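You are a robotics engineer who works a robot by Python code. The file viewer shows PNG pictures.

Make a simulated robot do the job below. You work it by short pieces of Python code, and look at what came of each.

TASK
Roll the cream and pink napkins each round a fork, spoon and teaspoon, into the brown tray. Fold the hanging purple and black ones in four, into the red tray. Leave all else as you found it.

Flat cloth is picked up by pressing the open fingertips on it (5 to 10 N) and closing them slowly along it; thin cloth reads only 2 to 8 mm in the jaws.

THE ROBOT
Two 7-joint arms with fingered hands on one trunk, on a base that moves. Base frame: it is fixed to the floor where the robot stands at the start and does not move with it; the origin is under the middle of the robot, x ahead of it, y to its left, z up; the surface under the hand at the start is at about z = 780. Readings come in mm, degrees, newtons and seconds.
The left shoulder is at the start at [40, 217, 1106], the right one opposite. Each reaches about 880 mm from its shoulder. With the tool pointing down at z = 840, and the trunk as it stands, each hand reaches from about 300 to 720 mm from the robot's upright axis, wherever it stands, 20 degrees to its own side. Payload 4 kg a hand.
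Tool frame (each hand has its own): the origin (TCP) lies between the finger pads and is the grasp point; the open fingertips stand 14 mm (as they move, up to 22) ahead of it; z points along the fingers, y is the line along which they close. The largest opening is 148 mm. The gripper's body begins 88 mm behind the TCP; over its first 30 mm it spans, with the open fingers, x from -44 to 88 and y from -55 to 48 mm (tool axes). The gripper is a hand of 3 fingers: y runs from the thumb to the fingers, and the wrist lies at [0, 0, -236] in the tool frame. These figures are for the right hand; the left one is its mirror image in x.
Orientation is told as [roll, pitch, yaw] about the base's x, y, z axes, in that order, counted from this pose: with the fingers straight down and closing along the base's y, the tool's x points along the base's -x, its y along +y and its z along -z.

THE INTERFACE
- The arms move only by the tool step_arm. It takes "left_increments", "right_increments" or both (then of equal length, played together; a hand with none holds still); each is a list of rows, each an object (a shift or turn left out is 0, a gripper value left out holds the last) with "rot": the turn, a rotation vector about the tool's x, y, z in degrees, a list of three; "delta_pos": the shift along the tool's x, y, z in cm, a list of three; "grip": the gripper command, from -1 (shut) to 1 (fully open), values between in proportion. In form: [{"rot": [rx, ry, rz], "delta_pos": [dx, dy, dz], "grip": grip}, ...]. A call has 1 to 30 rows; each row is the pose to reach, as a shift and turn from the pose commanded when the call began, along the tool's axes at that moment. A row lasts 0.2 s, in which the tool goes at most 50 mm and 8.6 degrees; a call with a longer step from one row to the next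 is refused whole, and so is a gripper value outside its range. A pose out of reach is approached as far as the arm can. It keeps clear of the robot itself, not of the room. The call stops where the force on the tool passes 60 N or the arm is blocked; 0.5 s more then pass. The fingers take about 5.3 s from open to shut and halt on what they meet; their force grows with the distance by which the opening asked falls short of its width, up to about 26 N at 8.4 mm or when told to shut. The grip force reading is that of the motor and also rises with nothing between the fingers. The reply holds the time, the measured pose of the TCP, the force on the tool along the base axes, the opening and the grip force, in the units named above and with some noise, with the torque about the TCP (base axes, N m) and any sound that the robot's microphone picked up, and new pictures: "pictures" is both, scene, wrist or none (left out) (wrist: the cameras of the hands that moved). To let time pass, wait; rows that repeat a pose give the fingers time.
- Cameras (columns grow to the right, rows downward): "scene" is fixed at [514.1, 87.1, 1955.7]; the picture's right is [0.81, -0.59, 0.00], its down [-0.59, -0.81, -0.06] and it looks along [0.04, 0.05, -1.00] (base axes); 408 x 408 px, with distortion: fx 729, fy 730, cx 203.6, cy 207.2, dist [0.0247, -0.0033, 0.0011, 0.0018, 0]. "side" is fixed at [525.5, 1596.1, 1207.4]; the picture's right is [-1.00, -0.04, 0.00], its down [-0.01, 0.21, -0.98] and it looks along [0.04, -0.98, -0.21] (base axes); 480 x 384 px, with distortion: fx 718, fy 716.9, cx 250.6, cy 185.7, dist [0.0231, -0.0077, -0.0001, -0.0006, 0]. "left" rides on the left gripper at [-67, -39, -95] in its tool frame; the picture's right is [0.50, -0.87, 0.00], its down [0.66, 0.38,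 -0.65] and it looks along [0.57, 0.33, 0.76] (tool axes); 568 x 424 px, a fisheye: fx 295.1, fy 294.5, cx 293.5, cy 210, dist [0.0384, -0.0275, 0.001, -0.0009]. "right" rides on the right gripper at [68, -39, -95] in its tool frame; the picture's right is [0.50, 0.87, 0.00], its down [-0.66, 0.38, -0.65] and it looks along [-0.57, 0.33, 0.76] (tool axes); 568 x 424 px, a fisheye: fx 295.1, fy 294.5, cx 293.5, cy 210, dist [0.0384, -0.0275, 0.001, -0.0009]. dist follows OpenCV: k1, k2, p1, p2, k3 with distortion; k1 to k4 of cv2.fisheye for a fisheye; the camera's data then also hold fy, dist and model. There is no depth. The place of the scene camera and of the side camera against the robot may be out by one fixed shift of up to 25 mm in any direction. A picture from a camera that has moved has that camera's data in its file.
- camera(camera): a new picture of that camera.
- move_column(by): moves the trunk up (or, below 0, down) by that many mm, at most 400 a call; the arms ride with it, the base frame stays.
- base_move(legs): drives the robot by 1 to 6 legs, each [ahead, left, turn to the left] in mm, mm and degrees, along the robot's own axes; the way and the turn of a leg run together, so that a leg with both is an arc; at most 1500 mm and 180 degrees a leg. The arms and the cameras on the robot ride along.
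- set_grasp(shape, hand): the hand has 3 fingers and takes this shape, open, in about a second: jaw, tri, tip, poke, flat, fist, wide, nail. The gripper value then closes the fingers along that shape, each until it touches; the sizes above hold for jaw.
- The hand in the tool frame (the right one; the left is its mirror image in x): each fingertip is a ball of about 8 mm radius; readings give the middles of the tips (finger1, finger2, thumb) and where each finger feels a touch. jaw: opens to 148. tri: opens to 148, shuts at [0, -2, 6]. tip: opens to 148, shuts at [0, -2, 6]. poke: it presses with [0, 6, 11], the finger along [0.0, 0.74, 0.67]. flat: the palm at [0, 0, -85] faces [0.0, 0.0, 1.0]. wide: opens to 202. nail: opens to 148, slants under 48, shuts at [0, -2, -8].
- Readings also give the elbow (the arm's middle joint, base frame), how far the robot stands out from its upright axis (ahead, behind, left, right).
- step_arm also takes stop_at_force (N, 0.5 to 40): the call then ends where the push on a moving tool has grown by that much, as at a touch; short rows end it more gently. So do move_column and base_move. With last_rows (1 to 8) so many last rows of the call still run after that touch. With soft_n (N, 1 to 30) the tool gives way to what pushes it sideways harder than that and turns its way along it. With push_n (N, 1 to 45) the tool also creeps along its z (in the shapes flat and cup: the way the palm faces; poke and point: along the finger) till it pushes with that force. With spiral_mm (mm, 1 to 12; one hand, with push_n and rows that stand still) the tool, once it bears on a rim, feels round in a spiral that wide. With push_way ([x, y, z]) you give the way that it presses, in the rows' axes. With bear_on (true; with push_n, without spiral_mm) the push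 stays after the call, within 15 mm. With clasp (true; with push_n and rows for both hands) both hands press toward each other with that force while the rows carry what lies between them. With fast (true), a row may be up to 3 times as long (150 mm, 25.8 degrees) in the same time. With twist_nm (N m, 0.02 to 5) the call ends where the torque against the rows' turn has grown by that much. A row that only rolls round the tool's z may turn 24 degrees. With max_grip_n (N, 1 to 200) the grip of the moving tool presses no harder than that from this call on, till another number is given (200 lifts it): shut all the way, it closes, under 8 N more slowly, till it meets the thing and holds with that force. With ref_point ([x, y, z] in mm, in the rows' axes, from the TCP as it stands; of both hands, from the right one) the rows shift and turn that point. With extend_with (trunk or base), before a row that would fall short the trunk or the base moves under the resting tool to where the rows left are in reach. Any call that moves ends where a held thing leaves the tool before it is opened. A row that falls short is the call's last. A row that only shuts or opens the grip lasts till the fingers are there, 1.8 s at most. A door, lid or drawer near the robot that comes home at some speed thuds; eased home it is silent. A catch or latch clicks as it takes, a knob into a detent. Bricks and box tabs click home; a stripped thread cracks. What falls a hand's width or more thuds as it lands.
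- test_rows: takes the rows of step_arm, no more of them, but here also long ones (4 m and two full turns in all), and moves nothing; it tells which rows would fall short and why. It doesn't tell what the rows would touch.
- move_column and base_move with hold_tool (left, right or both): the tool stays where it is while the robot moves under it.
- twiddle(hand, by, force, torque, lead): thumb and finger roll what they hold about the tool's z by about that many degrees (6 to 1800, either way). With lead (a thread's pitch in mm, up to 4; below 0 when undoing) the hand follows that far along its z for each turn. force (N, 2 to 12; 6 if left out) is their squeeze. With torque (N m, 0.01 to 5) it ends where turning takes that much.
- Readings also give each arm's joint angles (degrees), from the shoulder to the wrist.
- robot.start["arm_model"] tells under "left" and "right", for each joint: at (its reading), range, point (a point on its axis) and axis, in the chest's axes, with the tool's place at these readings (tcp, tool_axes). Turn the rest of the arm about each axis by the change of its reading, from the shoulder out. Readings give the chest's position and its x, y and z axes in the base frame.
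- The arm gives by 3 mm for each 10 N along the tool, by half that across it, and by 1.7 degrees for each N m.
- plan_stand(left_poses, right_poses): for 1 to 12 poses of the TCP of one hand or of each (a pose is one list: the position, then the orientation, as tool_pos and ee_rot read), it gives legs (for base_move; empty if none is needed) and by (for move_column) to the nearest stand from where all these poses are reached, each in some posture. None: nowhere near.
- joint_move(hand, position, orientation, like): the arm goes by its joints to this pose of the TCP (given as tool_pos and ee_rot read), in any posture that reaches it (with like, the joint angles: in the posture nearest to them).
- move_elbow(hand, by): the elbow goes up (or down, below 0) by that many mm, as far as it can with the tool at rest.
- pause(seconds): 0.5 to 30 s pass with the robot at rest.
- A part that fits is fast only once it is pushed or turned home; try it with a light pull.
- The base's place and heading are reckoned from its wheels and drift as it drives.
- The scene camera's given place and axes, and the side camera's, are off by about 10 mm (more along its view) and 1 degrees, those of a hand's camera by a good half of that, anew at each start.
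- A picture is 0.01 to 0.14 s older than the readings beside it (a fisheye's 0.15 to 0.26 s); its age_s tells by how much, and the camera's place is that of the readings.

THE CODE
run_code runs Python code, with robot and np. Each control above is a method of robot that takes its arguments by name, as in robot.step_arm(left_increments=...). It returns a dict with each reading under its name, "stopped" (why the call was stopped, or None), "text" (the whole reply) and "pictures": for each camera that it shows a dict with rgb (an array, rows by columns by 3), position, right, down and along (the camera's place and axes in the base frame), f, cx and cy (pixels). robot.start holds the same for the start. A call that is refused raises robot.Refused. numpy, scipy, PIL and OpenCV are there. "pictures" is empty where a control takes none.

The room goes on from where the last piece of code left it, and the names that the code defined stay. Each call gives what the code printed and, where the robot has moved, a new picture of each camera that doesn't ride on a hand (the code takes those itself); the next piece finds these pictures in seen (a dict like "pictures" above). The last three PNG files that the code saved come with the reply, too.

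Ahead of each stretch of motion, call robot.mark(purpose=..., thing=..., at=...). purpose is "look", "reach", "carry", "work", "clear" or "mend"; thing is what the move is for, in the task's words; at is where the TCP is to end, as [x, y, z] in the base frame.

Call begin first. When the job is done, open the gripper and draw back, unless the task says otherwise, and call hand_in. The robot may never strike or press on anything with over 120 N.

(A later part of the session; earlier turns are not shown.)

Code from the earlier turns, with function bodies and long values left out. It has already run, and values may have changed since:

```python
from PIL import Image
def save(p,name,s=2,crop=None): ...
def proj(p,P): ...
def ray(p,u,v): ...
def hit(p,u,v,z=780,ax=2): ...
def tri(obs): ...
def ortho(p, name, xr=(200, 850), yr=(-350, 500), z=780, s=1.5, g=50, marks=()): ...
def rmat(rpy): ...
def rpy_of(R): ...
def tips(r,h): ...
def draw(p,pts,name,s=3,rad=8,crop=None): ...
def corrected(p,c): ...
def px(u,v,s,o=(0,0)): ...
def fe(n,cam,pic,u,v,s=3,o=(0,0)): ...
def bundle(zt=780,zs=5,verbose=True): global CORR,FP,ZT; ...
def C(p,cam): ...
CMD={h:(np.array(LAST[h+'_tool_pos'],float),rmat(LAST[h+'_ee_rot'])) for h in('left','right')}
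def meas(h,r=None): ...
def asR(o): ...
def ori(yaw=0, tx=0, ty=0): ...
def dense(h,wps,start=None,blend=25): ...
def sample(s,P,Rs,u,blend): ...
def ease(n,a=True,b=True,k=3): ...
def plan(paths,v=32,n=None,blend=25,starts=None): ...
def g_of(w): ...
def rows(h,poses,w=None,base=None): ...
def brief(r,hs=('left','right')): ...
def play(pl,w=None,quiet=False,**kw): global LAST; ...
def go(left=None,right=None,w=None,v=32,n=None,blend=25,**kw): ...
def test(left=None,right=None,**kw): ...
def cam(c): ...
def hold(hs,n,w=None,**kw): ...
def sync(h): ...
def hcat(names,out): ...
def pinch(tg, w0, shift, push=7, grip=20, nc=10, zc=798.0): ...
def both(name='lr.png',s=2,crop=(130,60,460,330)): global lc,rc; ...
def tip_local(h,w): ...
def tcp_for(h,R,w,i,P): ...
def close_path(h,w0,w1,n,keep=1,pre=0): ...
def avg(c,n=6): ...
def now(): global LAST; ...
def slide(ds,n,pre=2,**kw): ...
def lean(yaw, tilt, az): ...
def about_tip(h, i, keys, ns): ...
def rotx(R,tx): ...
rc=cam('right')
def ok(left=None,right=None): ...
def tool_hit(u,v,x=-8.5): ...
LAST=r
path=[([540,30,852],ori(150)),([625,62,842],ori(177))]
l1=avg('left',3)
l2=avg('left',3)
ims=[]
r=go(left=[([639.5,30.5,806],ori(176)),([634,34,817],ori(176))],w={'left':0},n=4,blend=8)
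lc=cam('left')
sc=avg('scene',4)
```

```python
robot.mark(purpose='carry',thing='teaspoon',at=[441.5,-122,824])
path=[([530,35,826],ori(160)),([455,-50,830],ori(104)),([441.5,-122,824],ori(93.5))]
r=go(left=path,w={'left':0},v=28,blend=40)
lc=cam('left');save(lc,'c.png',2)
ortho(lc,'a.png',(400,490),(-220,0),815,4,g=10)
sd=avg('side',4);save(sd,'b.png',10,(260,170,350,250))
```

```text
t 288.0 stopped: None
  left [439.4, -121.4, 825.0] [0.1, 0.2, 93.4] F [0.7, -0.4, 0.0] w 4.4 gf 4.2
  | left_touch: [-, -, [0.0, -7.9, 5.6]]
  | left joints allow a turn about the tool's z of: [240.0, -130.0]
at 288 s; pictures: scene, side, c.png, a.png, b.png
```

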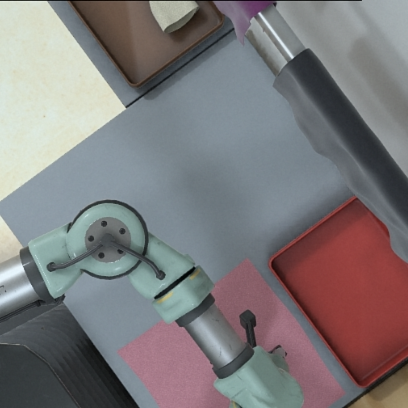

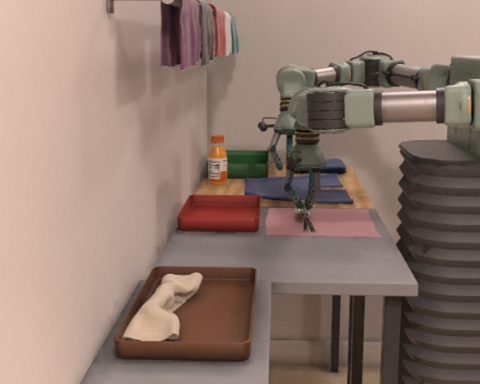

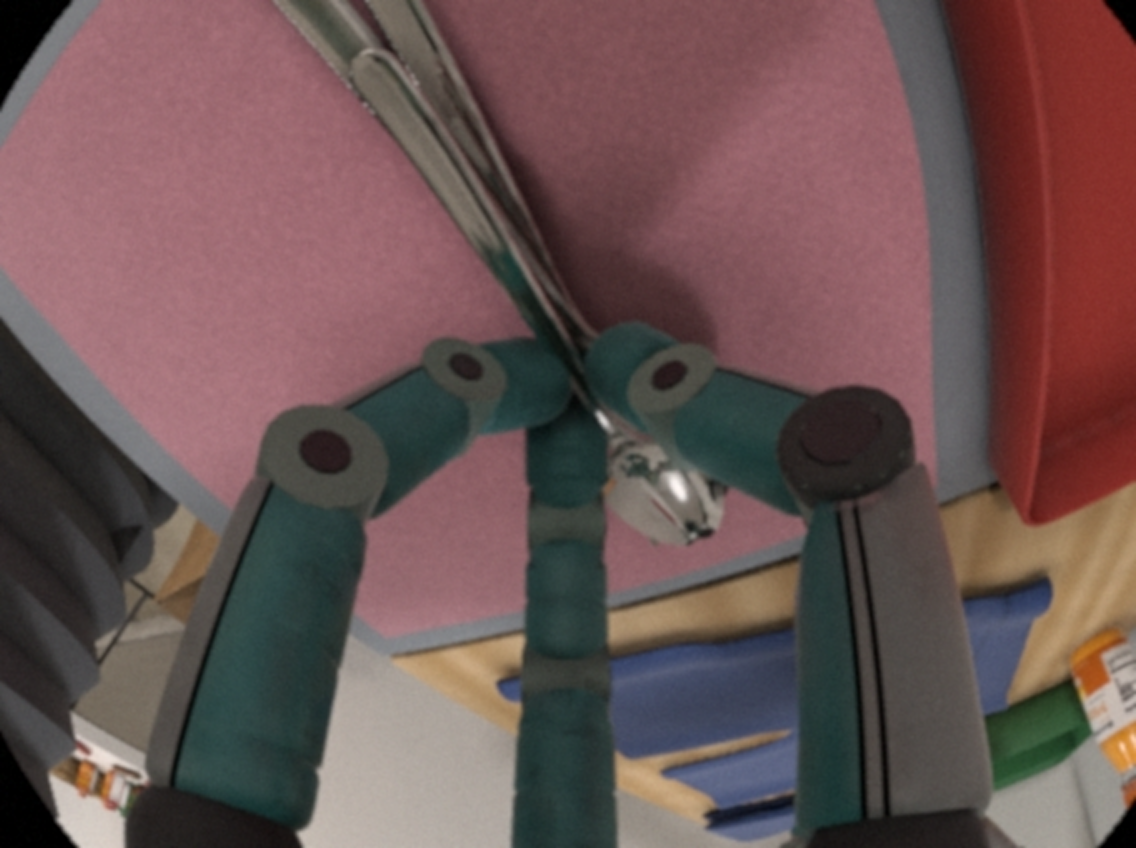

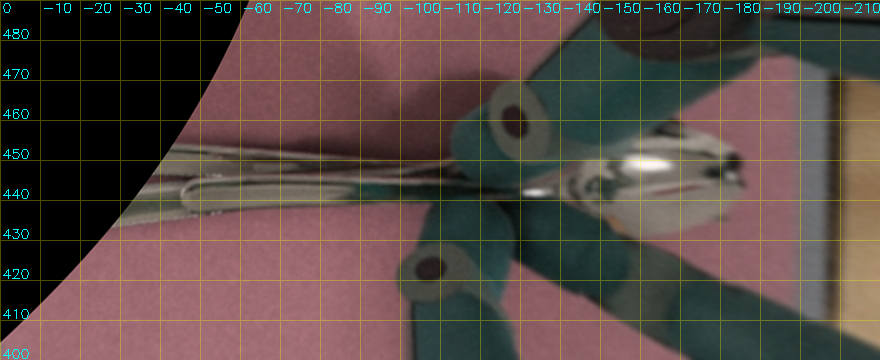

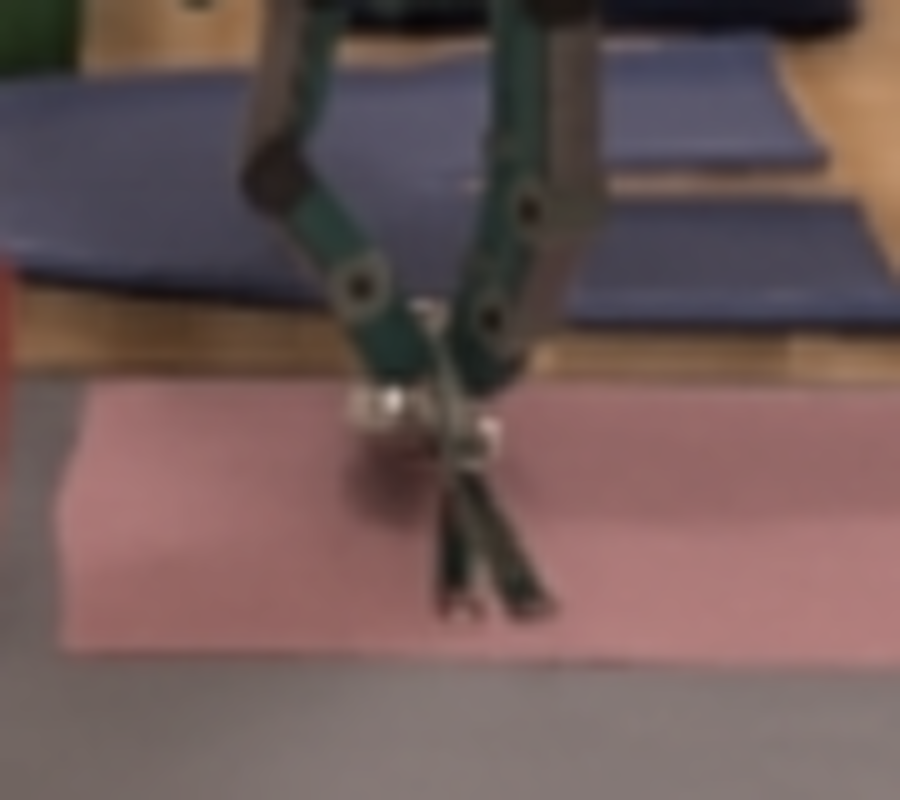

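```python
robot.mark(purpose='carry',thing='teaspoon',at=[443,-122,812])
r=go(left=[([443.6,-122,811.5],ori(93.5))],w={'left':0},n=3,quiet=True)
print(r['left_tool_pos'],r['left_ft_force'],r['stopped'])
robot.mark(purpose='clear',thing='teaspoon',at=[443,-118,836])
r=hold(['left'],3,w={'left':[12,20,26]},quiet=True)
r=go(left=[([443.6,-121,836],ori(93.5))],w={'left':30},n=3,quiet=True,max_grip_n=26)
lc=cam('left');ortho(lc,'b.png',(380,500),(-240,10),800,4,g=10);save(lc,'c.png',2)
def finger_pts(h,pos,R,w,n=6):
    ws=[2,25,50,148]
    d=(np.interp(w,ws,[21.4,30.5,41.6,85]),np.interp(w,ws,[-14.6,-13.7,-14.7,-17]));k=(np.interp(w,ws,[43.1,50.1,57.9,75]),np.interp(w,ws,[-39.5,-41.7,-44.3,-52]))
    ch=np.array([(w/2+7.7,6),d,k,(36,-88)]);m=1 if h=='right' else -1
    out=[]
    for u in ([m*.866,.5],[-m*.866,.5],[0,-1]):
        for a,b in zip(ch[:-1],ch[1:]):
            for t in np.linspace(0,1,n):
                q=a+(b-a)*t;out.append([u[0]*q[0],u[1]*q[0],q[1]])
    return np.array(pos)+np.array(out)@R.T
def box_d(P,x0,x1,y0,y1,z1,rc=12):
    dx=np.maximum(np.maximum(x0+rc-P[:,0],P[:,0]-x1+rc),0);dy=np.maximum(np.maximum(y0+rc-P[:,1],P[:,1]-y1+rc),0)
    dh=np.maximum(np.hypot(dx,dy)-rc,0);dz=np.maximum(P[:,2]-z1,0)
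    return np.hypot(dh,dz)
for az in (90,100,110,120,135):
    o=[]
    for h,P,s in(('left',[528,15,789.5],-1),('right',[527,-240,789.5],1)):
        R=lean(s*az+(150 if h=='left' else 30),22,s*az);p=tcp_for(h,R,40,0,P)
        o.append(round(box_d(finger_pts(h,p,R,40),551,738,-250,3,816).min()-9,1))
    print(az,o)
```

```text
[441.5, -121.9, 815.7] [-0.5, -0.2, 7.0] None
90 [np.float64(-9.0), np.float64(-9.0)]
100 [np.float64(-7.3), np.float64(-6.6)]
110 [np.float64(-0.5), np.float64(0.4)]
120 [np.float64(6.5), np.float64(7.5)]
135 [np.float64(18.0), np.float64(6.0)]
at 294 s; pictures: scene, side, b.png, c.png
```

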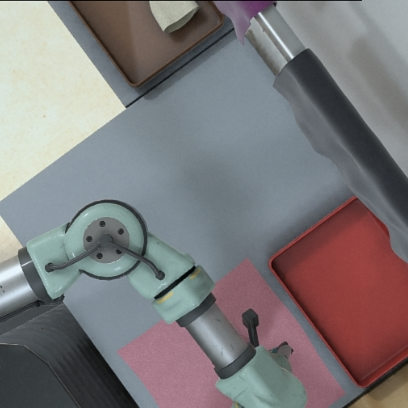

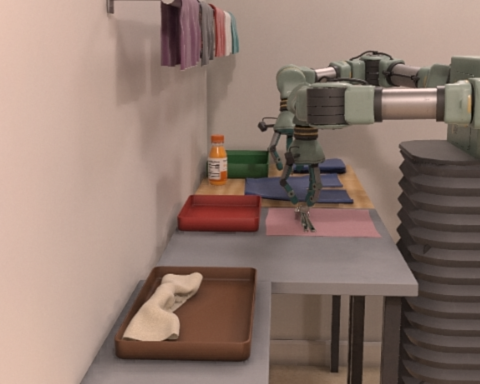

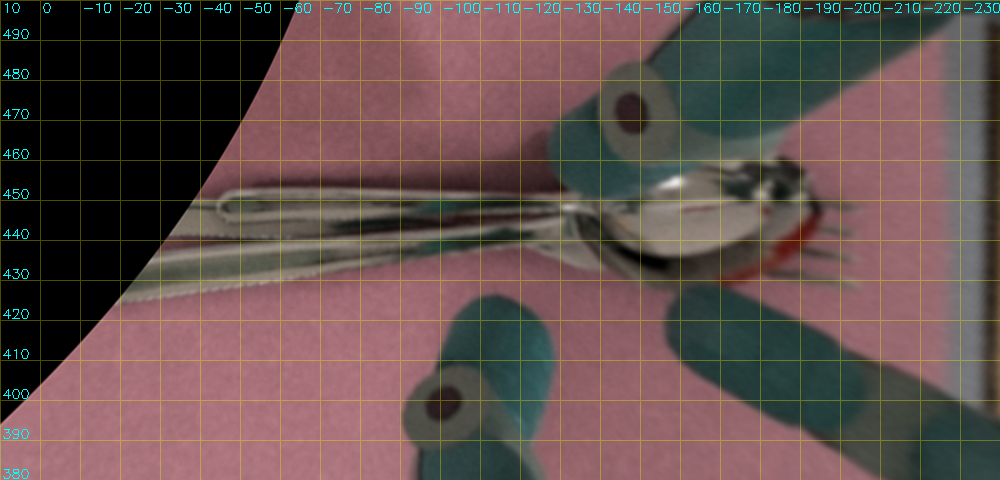

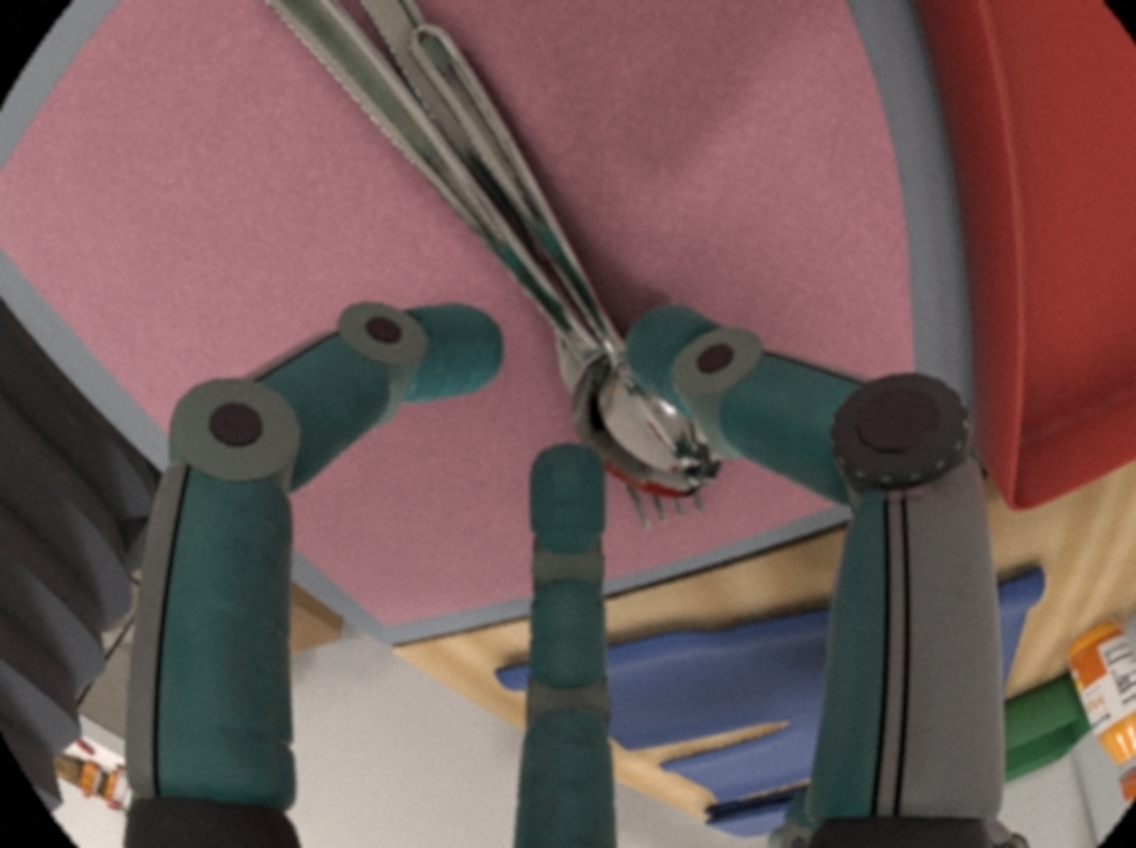

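```python
def RP(h,az,t=22): return lean(az+(150 if h=='left' else 30),t,az)
AZ={'left':-118,'right':118}
PT={'left':np.array([527.,14,789.5]),'right':np.array([526.,-239,789.5])}
pl={h:(tcp_for(h,RP(h,AZ[h]),40,0,PT[h]+[0,0,14]),RP(h,AZ[h])) for h in AZ}
print({h:v[0].round(0) for h,v in pl.items()})
L=[([490,-30,845],RP('left',-100,14)),pl['left']];Rr=[(pl['right'][0]+[-10,-25,35],RP('right',118,20)),pl['right']]
print(ok(L,Rr)[1][:200])
robot.mark(purpose='reach',thing='pink napkin',at=[float(v) for v in pl['left'][0].round(0)])
r=go(left=L,right=Rr,w={'left':40,'right':40},v=30)
both('lr.png',2,(100,20,480,340))
a=ortho(lc,'a.png',(470,570),(-50,60),783,5,g=10,marks=[PT['left']])
b=ortho(rc,'b.png',(470,570),(-280,-170),783,5,g=10,marks=[PT['right']])
hcat(['a.png','b.png'],'c.png') if 0 else Image.fromarray(np.hstack([np.array(Image.open('a.png')),np.array(Image.open('b.png'))])).save('c.png')
import os;os.remove('a.png');os.remove('b.png')
print(tips(r,'left').round(1),tips(r,'right').round(1))
```

```text
{'left': array([516.,  -7., 819.]), 'right': array([ 515., -218.,  819.])}
every row is in reach
left fingertips at the last pose, as now bent (base frame): [[524.0, 11.0, 806.0], [491.0, -8.0, 819.0], [527.0, -27.0, 819.0]]
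right fingertips at the last pose, as now bent (ba
t 296.7 stopped: None
  left [515.9, -6.2, 819.7] [-11.4, 19.2, 30.0] F [0.4, 0.3, 0.2] w 39.8 gf 0.0
  right [514.4, -218.2, 818.4] [-11.7, -18.6, 149.7] F [0.8, -0.6, 0.0] w 39.0 gf 0.1
  | left joints allow a turn about the tool's z of: [140.0, -220.0]
  | right joints allow a turn about the tool's z of: [220.0, -120.0]
[[526.3  14.3 803. ]
 [488.2  -8.5 820.1]
 [529.8 -31.3 819.6]] [[ 524.9 -239.1  802.2]
 [ 486.2 -216.2  817.9]
 [ 528.7 -193.2  818.5]]
at 297 s; pictures: scene, side, lr.png, c.png
```

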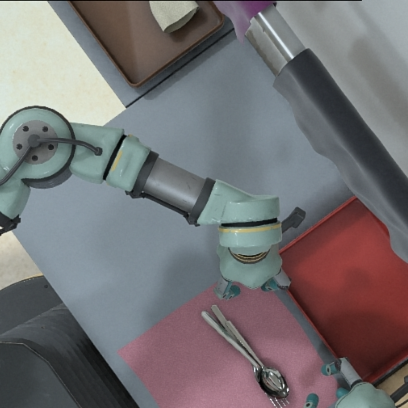

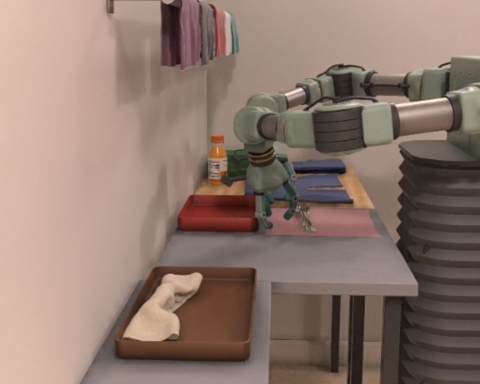

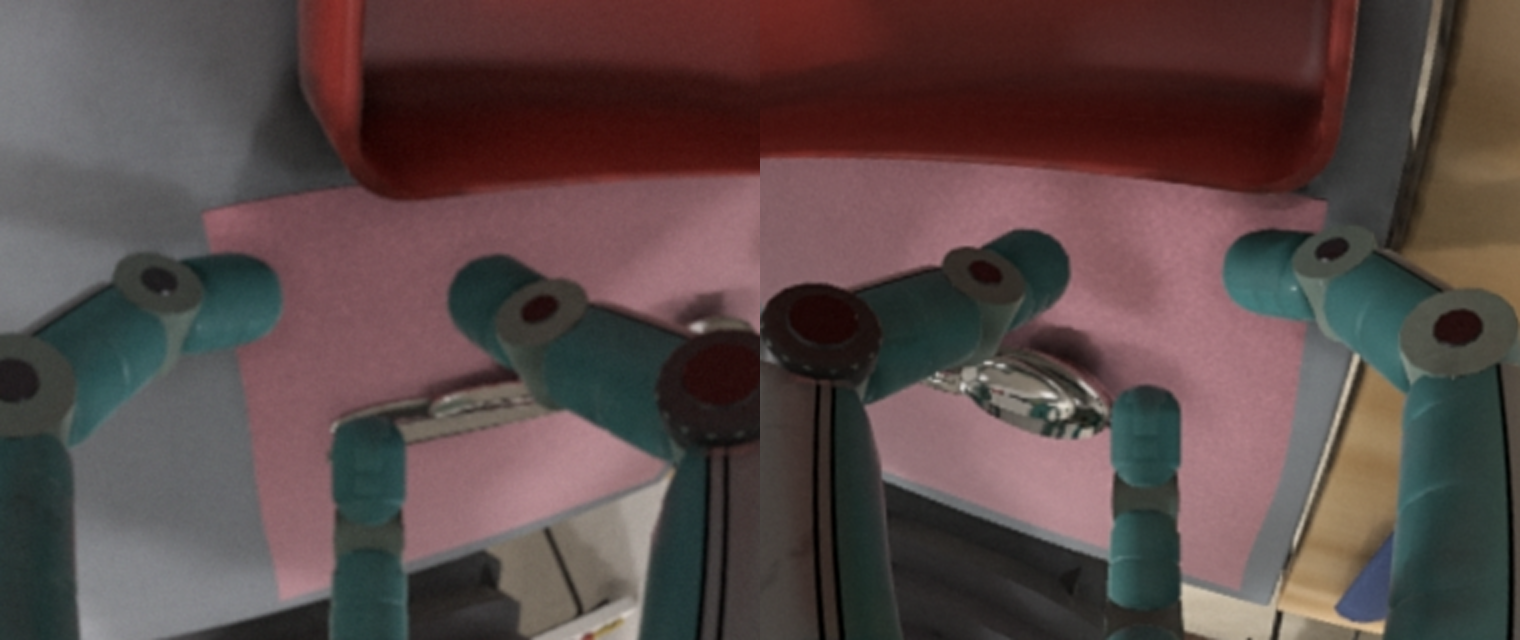

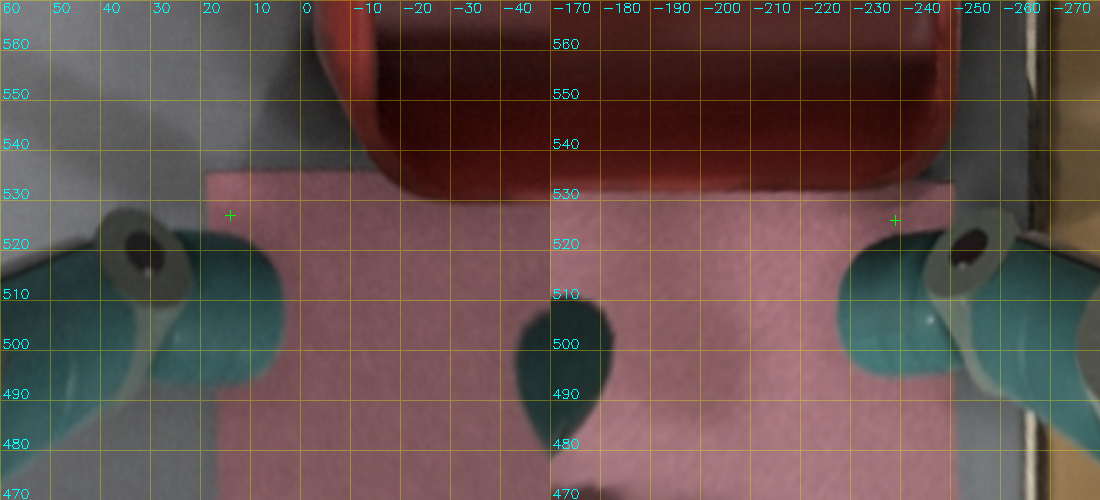

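```python
PT={'left':np.array([529.,12,789.5]),'right':np.array([527.,-244,789.8])}
pl={h:[(tcp_for(h,RP(h,AZ[h]),40,0,PT[h]),RP(h,AZ[h]))] for h in AZ}
robot.mark(purpose='work',thing='pink napkin',at=[509,-37,806])
r=go(left=pl['left'],right=pl['right'],w={'left':40,'right':40},n=3)
def dvec(az,d): return [d*np.cos(np.radians(az)),d*np.sin(np.radians(az)),0]
r=slide({'left':dvec(-108,30),'right':dvec(108,30)},10,pre=3,push_n=5,w={'left':40,'right':40})
both('lr.png',2,(100,20,480,340))
sd=avg('side',4);save(sd,'b.png',10,(230,180,340,260))
print(tips(r,'left').round(1),tips(r,'right').round(1))
```

```text
t 297.8 stopped: None
  left [517.5, -8.3, 806.1] [-11.4, 19.2, 30.0] F [0.4, 0.5, 0.3] w 39.8 gf 0.2
  right [515.4, -223.8, 804.6] [-11.7, -18.6, 149.7] F [0.5, 0.3, 0.1] w 39.0 gf 0.1
  | left joints allow a turn about the tool's z of: [140.0, -220.0]
  | right joints allow a turn about the tool's z of: [220.0, -120.0]
t 301.1 stopped: None
  left [508.0, -37.4, 805.0] [-11.4, 19.0, 30.0] F [0.7, 1.4, 3.1] w 40.0 gf 0.0
  right [506.5, -195.4, 804.9] [-11.6, -18.5, 149.6] F [0.4, -1.0, 2.1] w 39.0 gf 0.1
  | left joints allow a turn about the tool's z of: [150.0, -220.0]
  | right joints allow a turn about the tool's z of: [220.0, -120.0]
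[[519.4 -16.4 788.4]
 [480.3 -39.7 805.3]
 [521.9 -62.5 804.9]] [[ 518.7 -216.2  788.6]
 [ 478.3 -193.4  804.4]
 [ 520.8 -170.4  805. ]]
at 301 s; pictures: scene, side, lr.png, b.png
```

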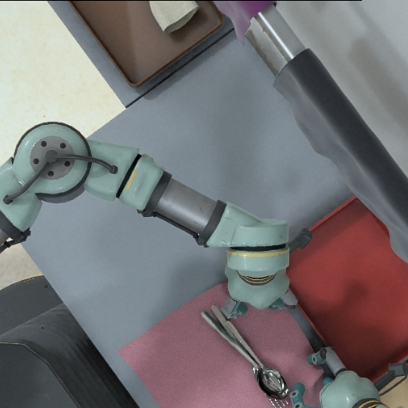

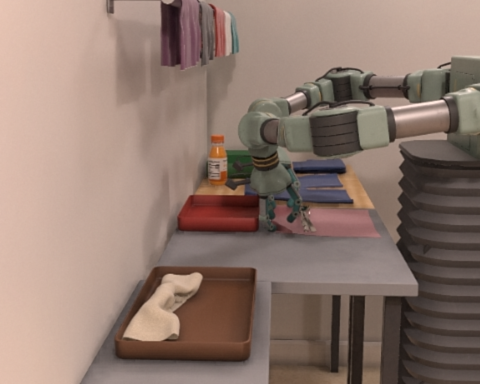

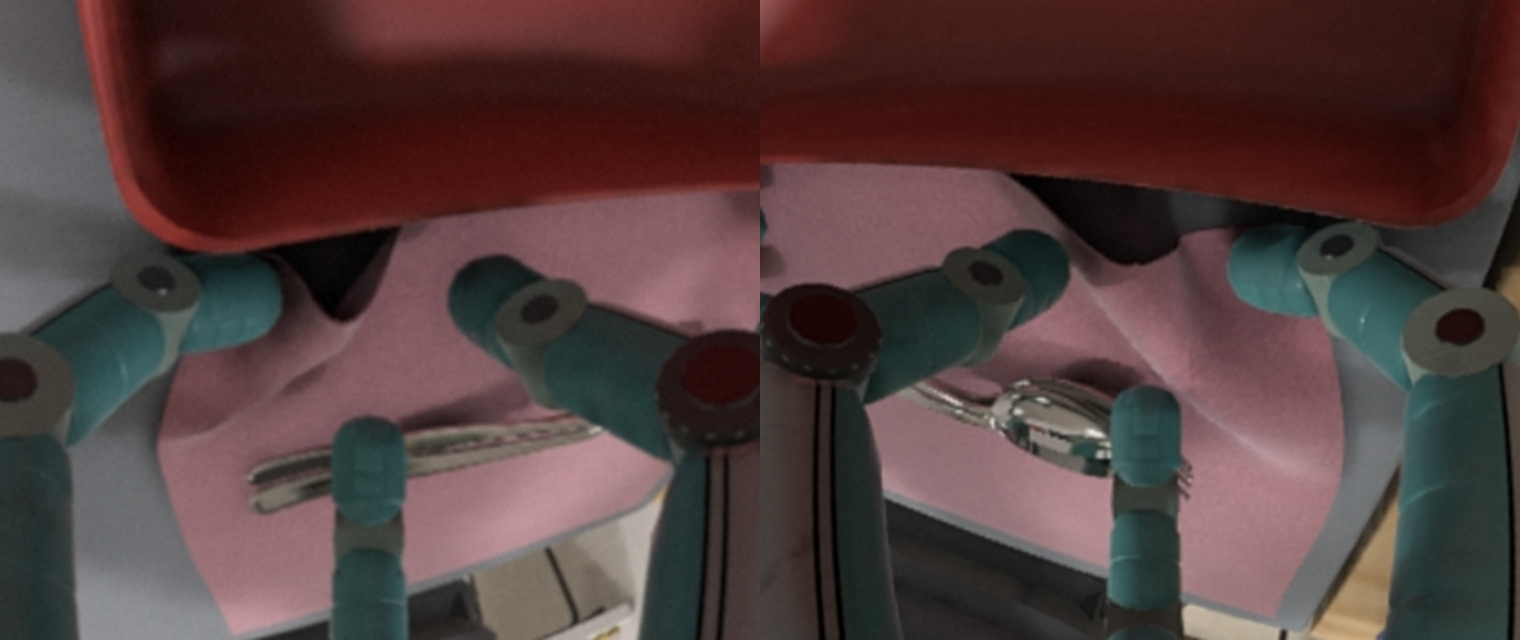

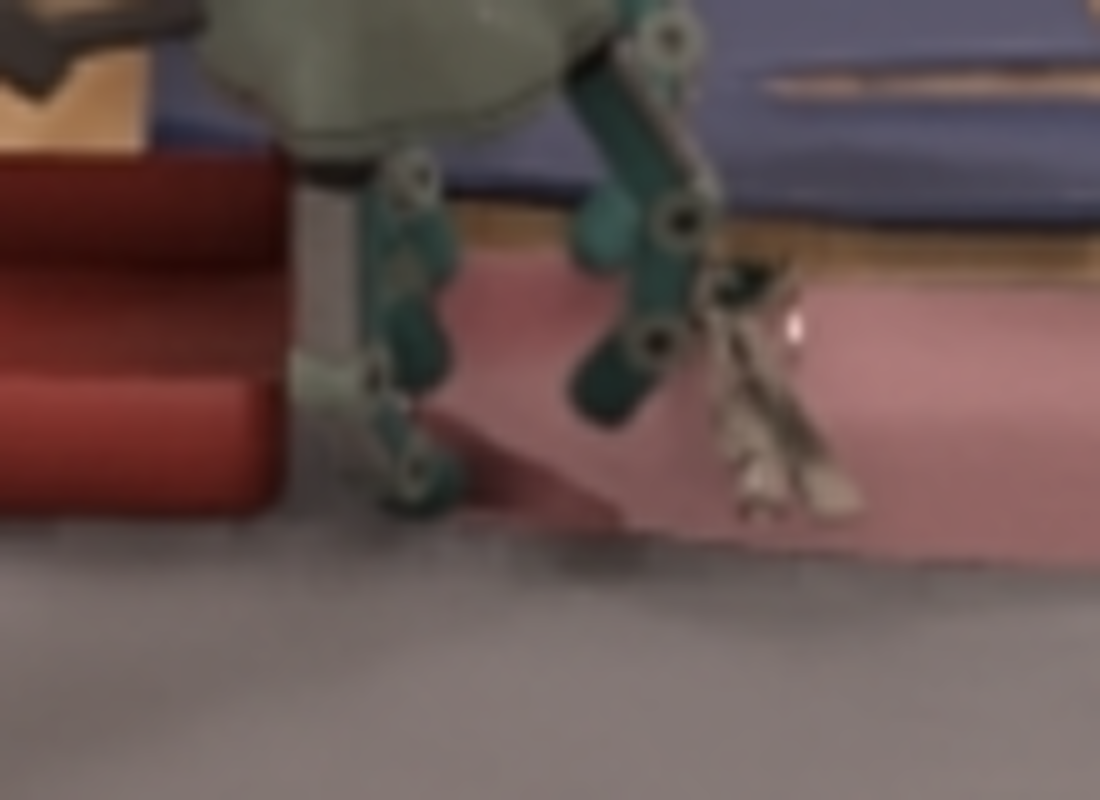

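```python
def pinch_close(hs,AZ,**kw):
    pl={};W={}
    for h in hs:
        P=tips(LAST,h)[0];Rn=CMD[h][1]
        ps,ws=about_tip(h,0,[(P,Rn,40),(P+[0,0,1],RP(h,AZ[h],12),32),(P+[0,0,3],RP(h,AZ[h],9),0)],[3,8])
        pl[h]=ps+[ps[-1]]*2;W[h]=ws+[0,0]
    return play(pl,W,max_grip_n=26,**kw)
robot.mark(purpose='reach',thing='pink napkin',at=[516,-23,798])
r=pinch_close(['left','right'],AZ)
both('lr.png',2,(100,20,480,340))
print(r['left_fingertips'],r['right_fingertips'])
```

```text
t 304.4 stopped: None
  left [515.7, -24.5, 797.9] [-4.6, 8.0, 31.5] F [-0.4, -7.1, 0.1] w 15.1 gf 26.2
  right [514.9, -207.2, 797.9] [-4.8, -8.1, 148.7] F [0.5, 7.4, 0.6] w 15.9 gf 25.5
  | left joints allow a turn about the tool's z of: [150.0, -210.0]
  | right joints allow a turn about the tool's z of: [240.0, -130.0]
[[-6.9, -0.3, 0.8], [5.9, 3.3, 2.6], [0.1, -10.2, 3.8]] [[6.9, 3.0, 1.6], [-5.3, 2.1, 1.0], [1.0, -11.2, 3.4]]
at 305 s; pictures: scene, side, lr.png
```

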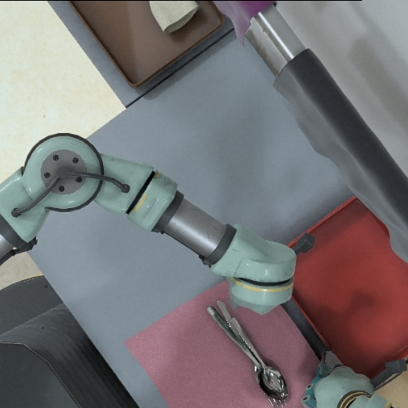

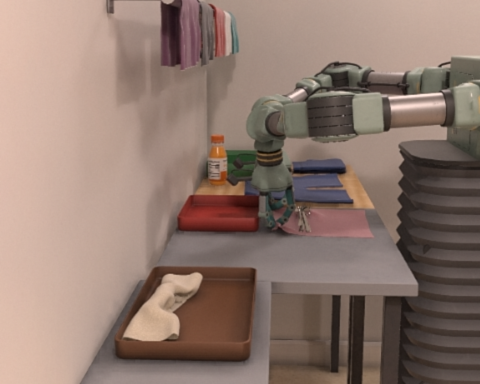

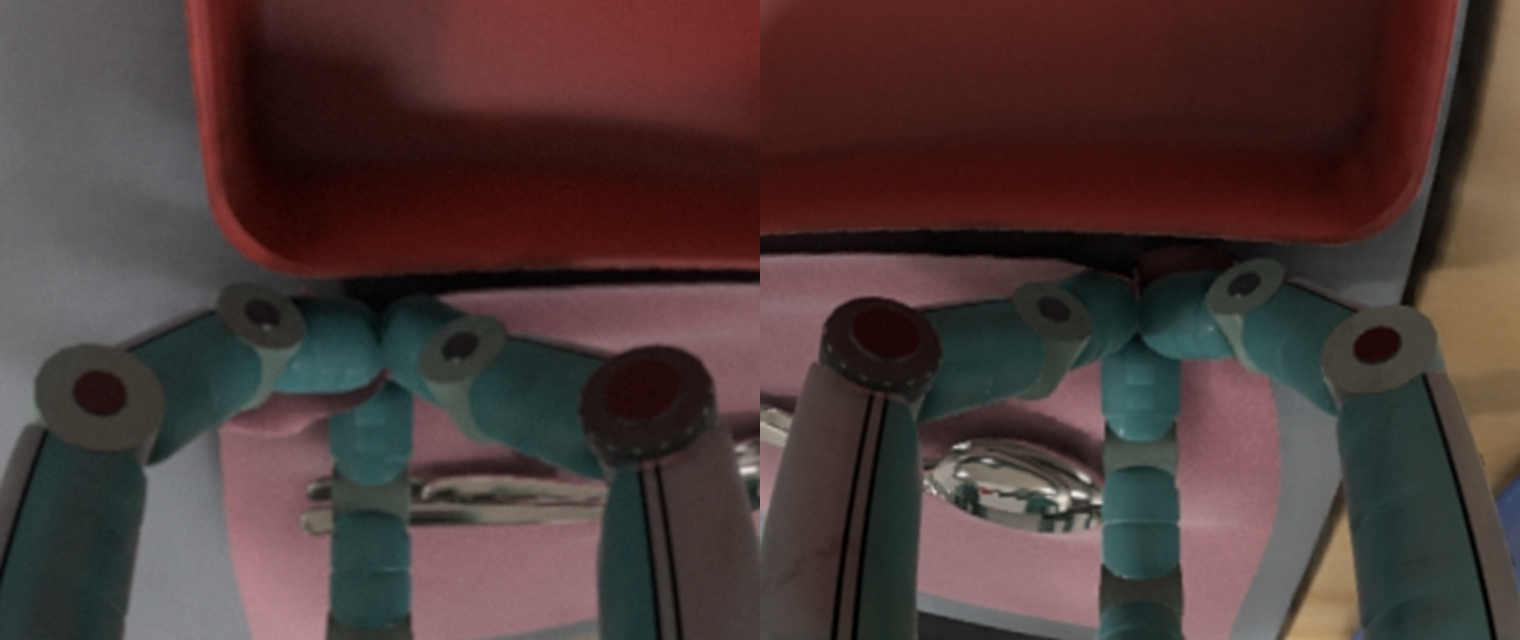

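```python
sc=avg('scene',4);ortho(sc,'a.png',(250,570),(-270,60),788,3,g=20)
robot.mark(purpose='work',thing='pink napkin',at=[478,-30,845])
RL=CMD['left'][1];RR=CMD['right'][1]
L=[([510,-29,815],RL),([478,-30,845],rotx(RL,-5))]
Rr=[([509,-202,815],RR),([478,-201,845],rotx(RR,-5))]
r=go(left=L,right=Rr,w={'left':0,'right':0},v=14,blend=15)
both('lr.png',2,(100,20,480,340))
sd=avg('side',4);save(sd,'b.png',8,(240,160,390,260))
```

```text
t 308.2 stopped: None
  left [477.6, -29.9, 844.2] [-2.0, 12.0, 32.1] F [0.5, -0.2, -0.2] w 14.6 gf 26.4
  right [477.6, -200.1, 844.0] [-2.0, -12.5, 147.8] F [0.1, 0.1, 0.2] w 14.3 gf 25.8
  | left joints allow a turn about the tool's z of: [150.0, -210.0]
  | right joints allow a turn about the tool's z of: [210.0, -140.0]
at 311 s; pictures: scene, side, a.png, lr.png, b.png
```

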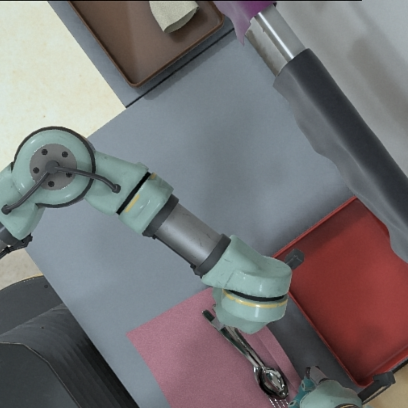

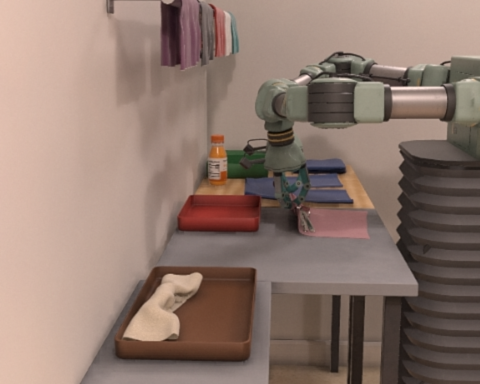

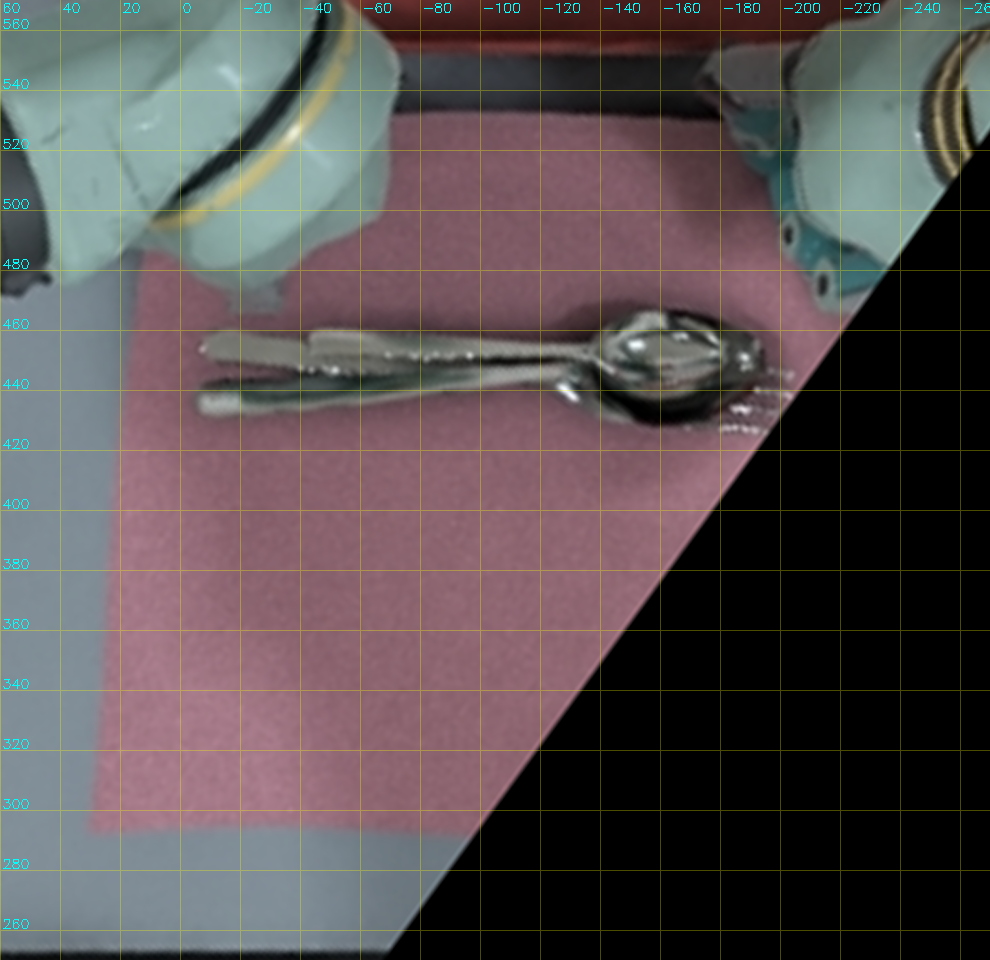

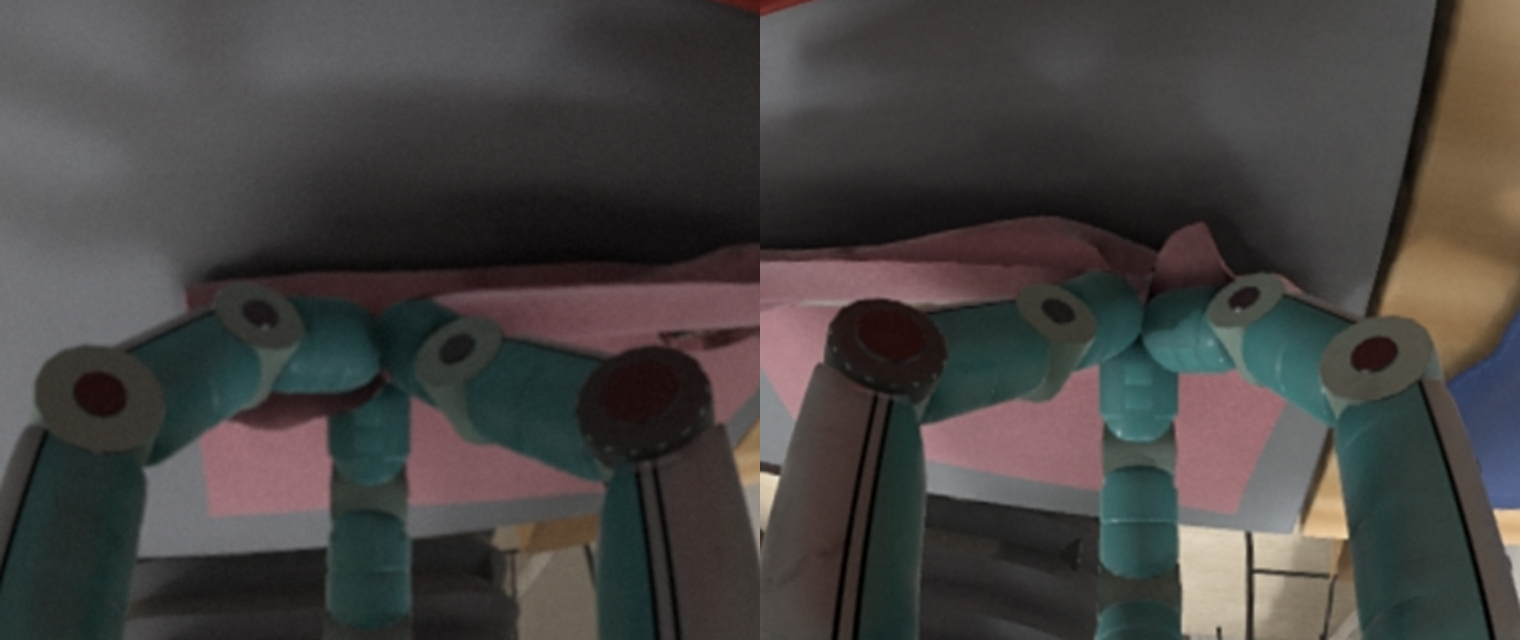

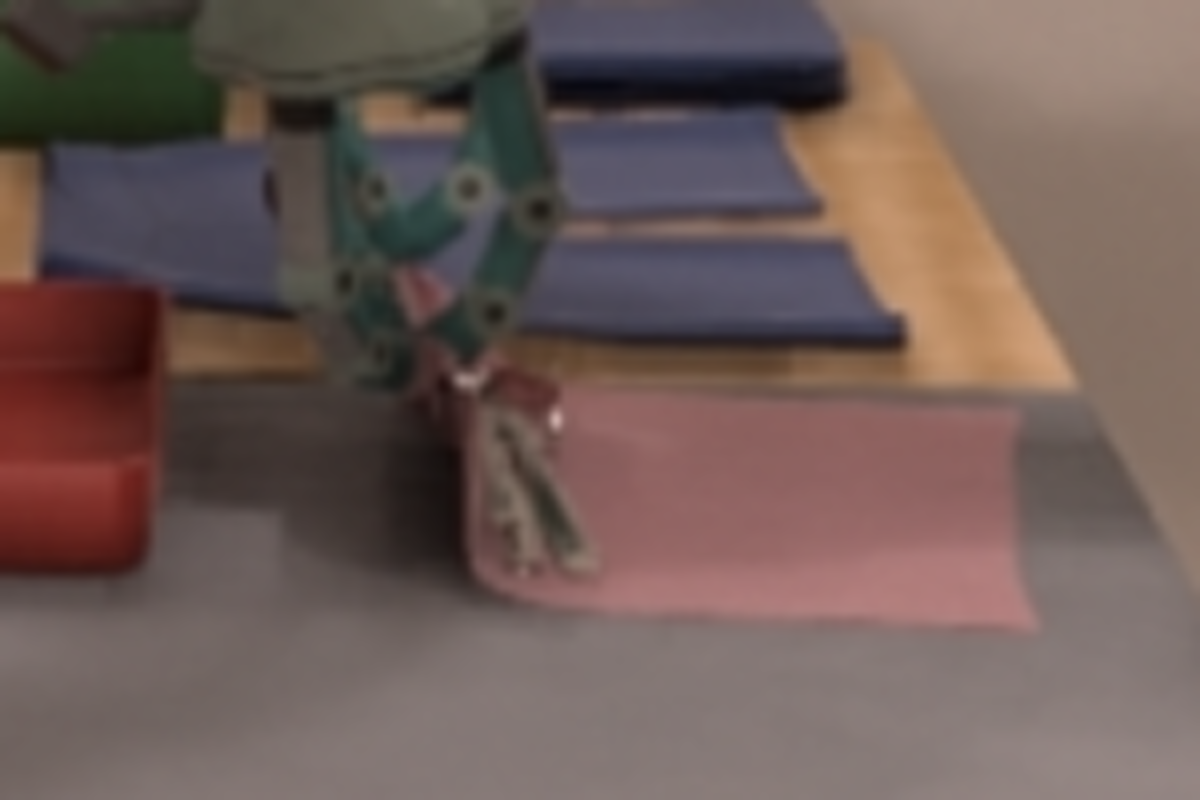

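```python
robot.mark(purpose='work',thing='pink napkin',at=[416,-30,808])
L=[([450,-30,846],rotx(RL,10)),([426,-30,828],rotx(RL,23)),([416,-30,808],rotx(RL,30))]
Rr=[([450,-200,851],rotx(RR,10)),([428,-200,838],rotx(RR,23)),([417,-200,820],rotx(RR,30))]
o=ok(L,Rr);print(o[1][:300])
if o[0]:
    r=go(left=L,right=Rr,w={'left':0,'right':0},v=20,blend=15)
    both('lr.png',2,(100,20,480,340))
    sd=avg('side',4);save(sd,'b.png',8,(240,160,390,260))
    sc=avg('scene',4);ortho(sc,'a.png',(250,570),(-270,60),795,3,g=20)
```

```text
every row is in reach
left fingertips at the last pose, as now bent (base frame): [[421.0, -26.0, 808.0], [411.0, -31.0, 803.0], [421.0, -39.0, 808.0]]
right fingertips at the last pose, as now bent (base frame): [[419.0, -205.0, 817.0], [413.0, -197.0, 816.0], [422.0, -190.0, 820.0]]
t 314.1 stopped: None
  left [415.5, -30.8, 807.3] [-20.4, -17.6, 33.1] F [0.3, -0.1, 1.0] w 14.3 gf 25.8
  right [417.0, -199.2, 819.5] [-20.7, 17.3, 146.8] F [2.0, 0.7, -0.5] w 14.0 gf 25.6
  | left joints allow a turn about the tool's z of: [270.0, -150.0]
  | right joints allow a turn about the tool's z of: [190.0, -210.0]
at 315 s; pictures: scene, side, lr.png, b.png, a.png
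```

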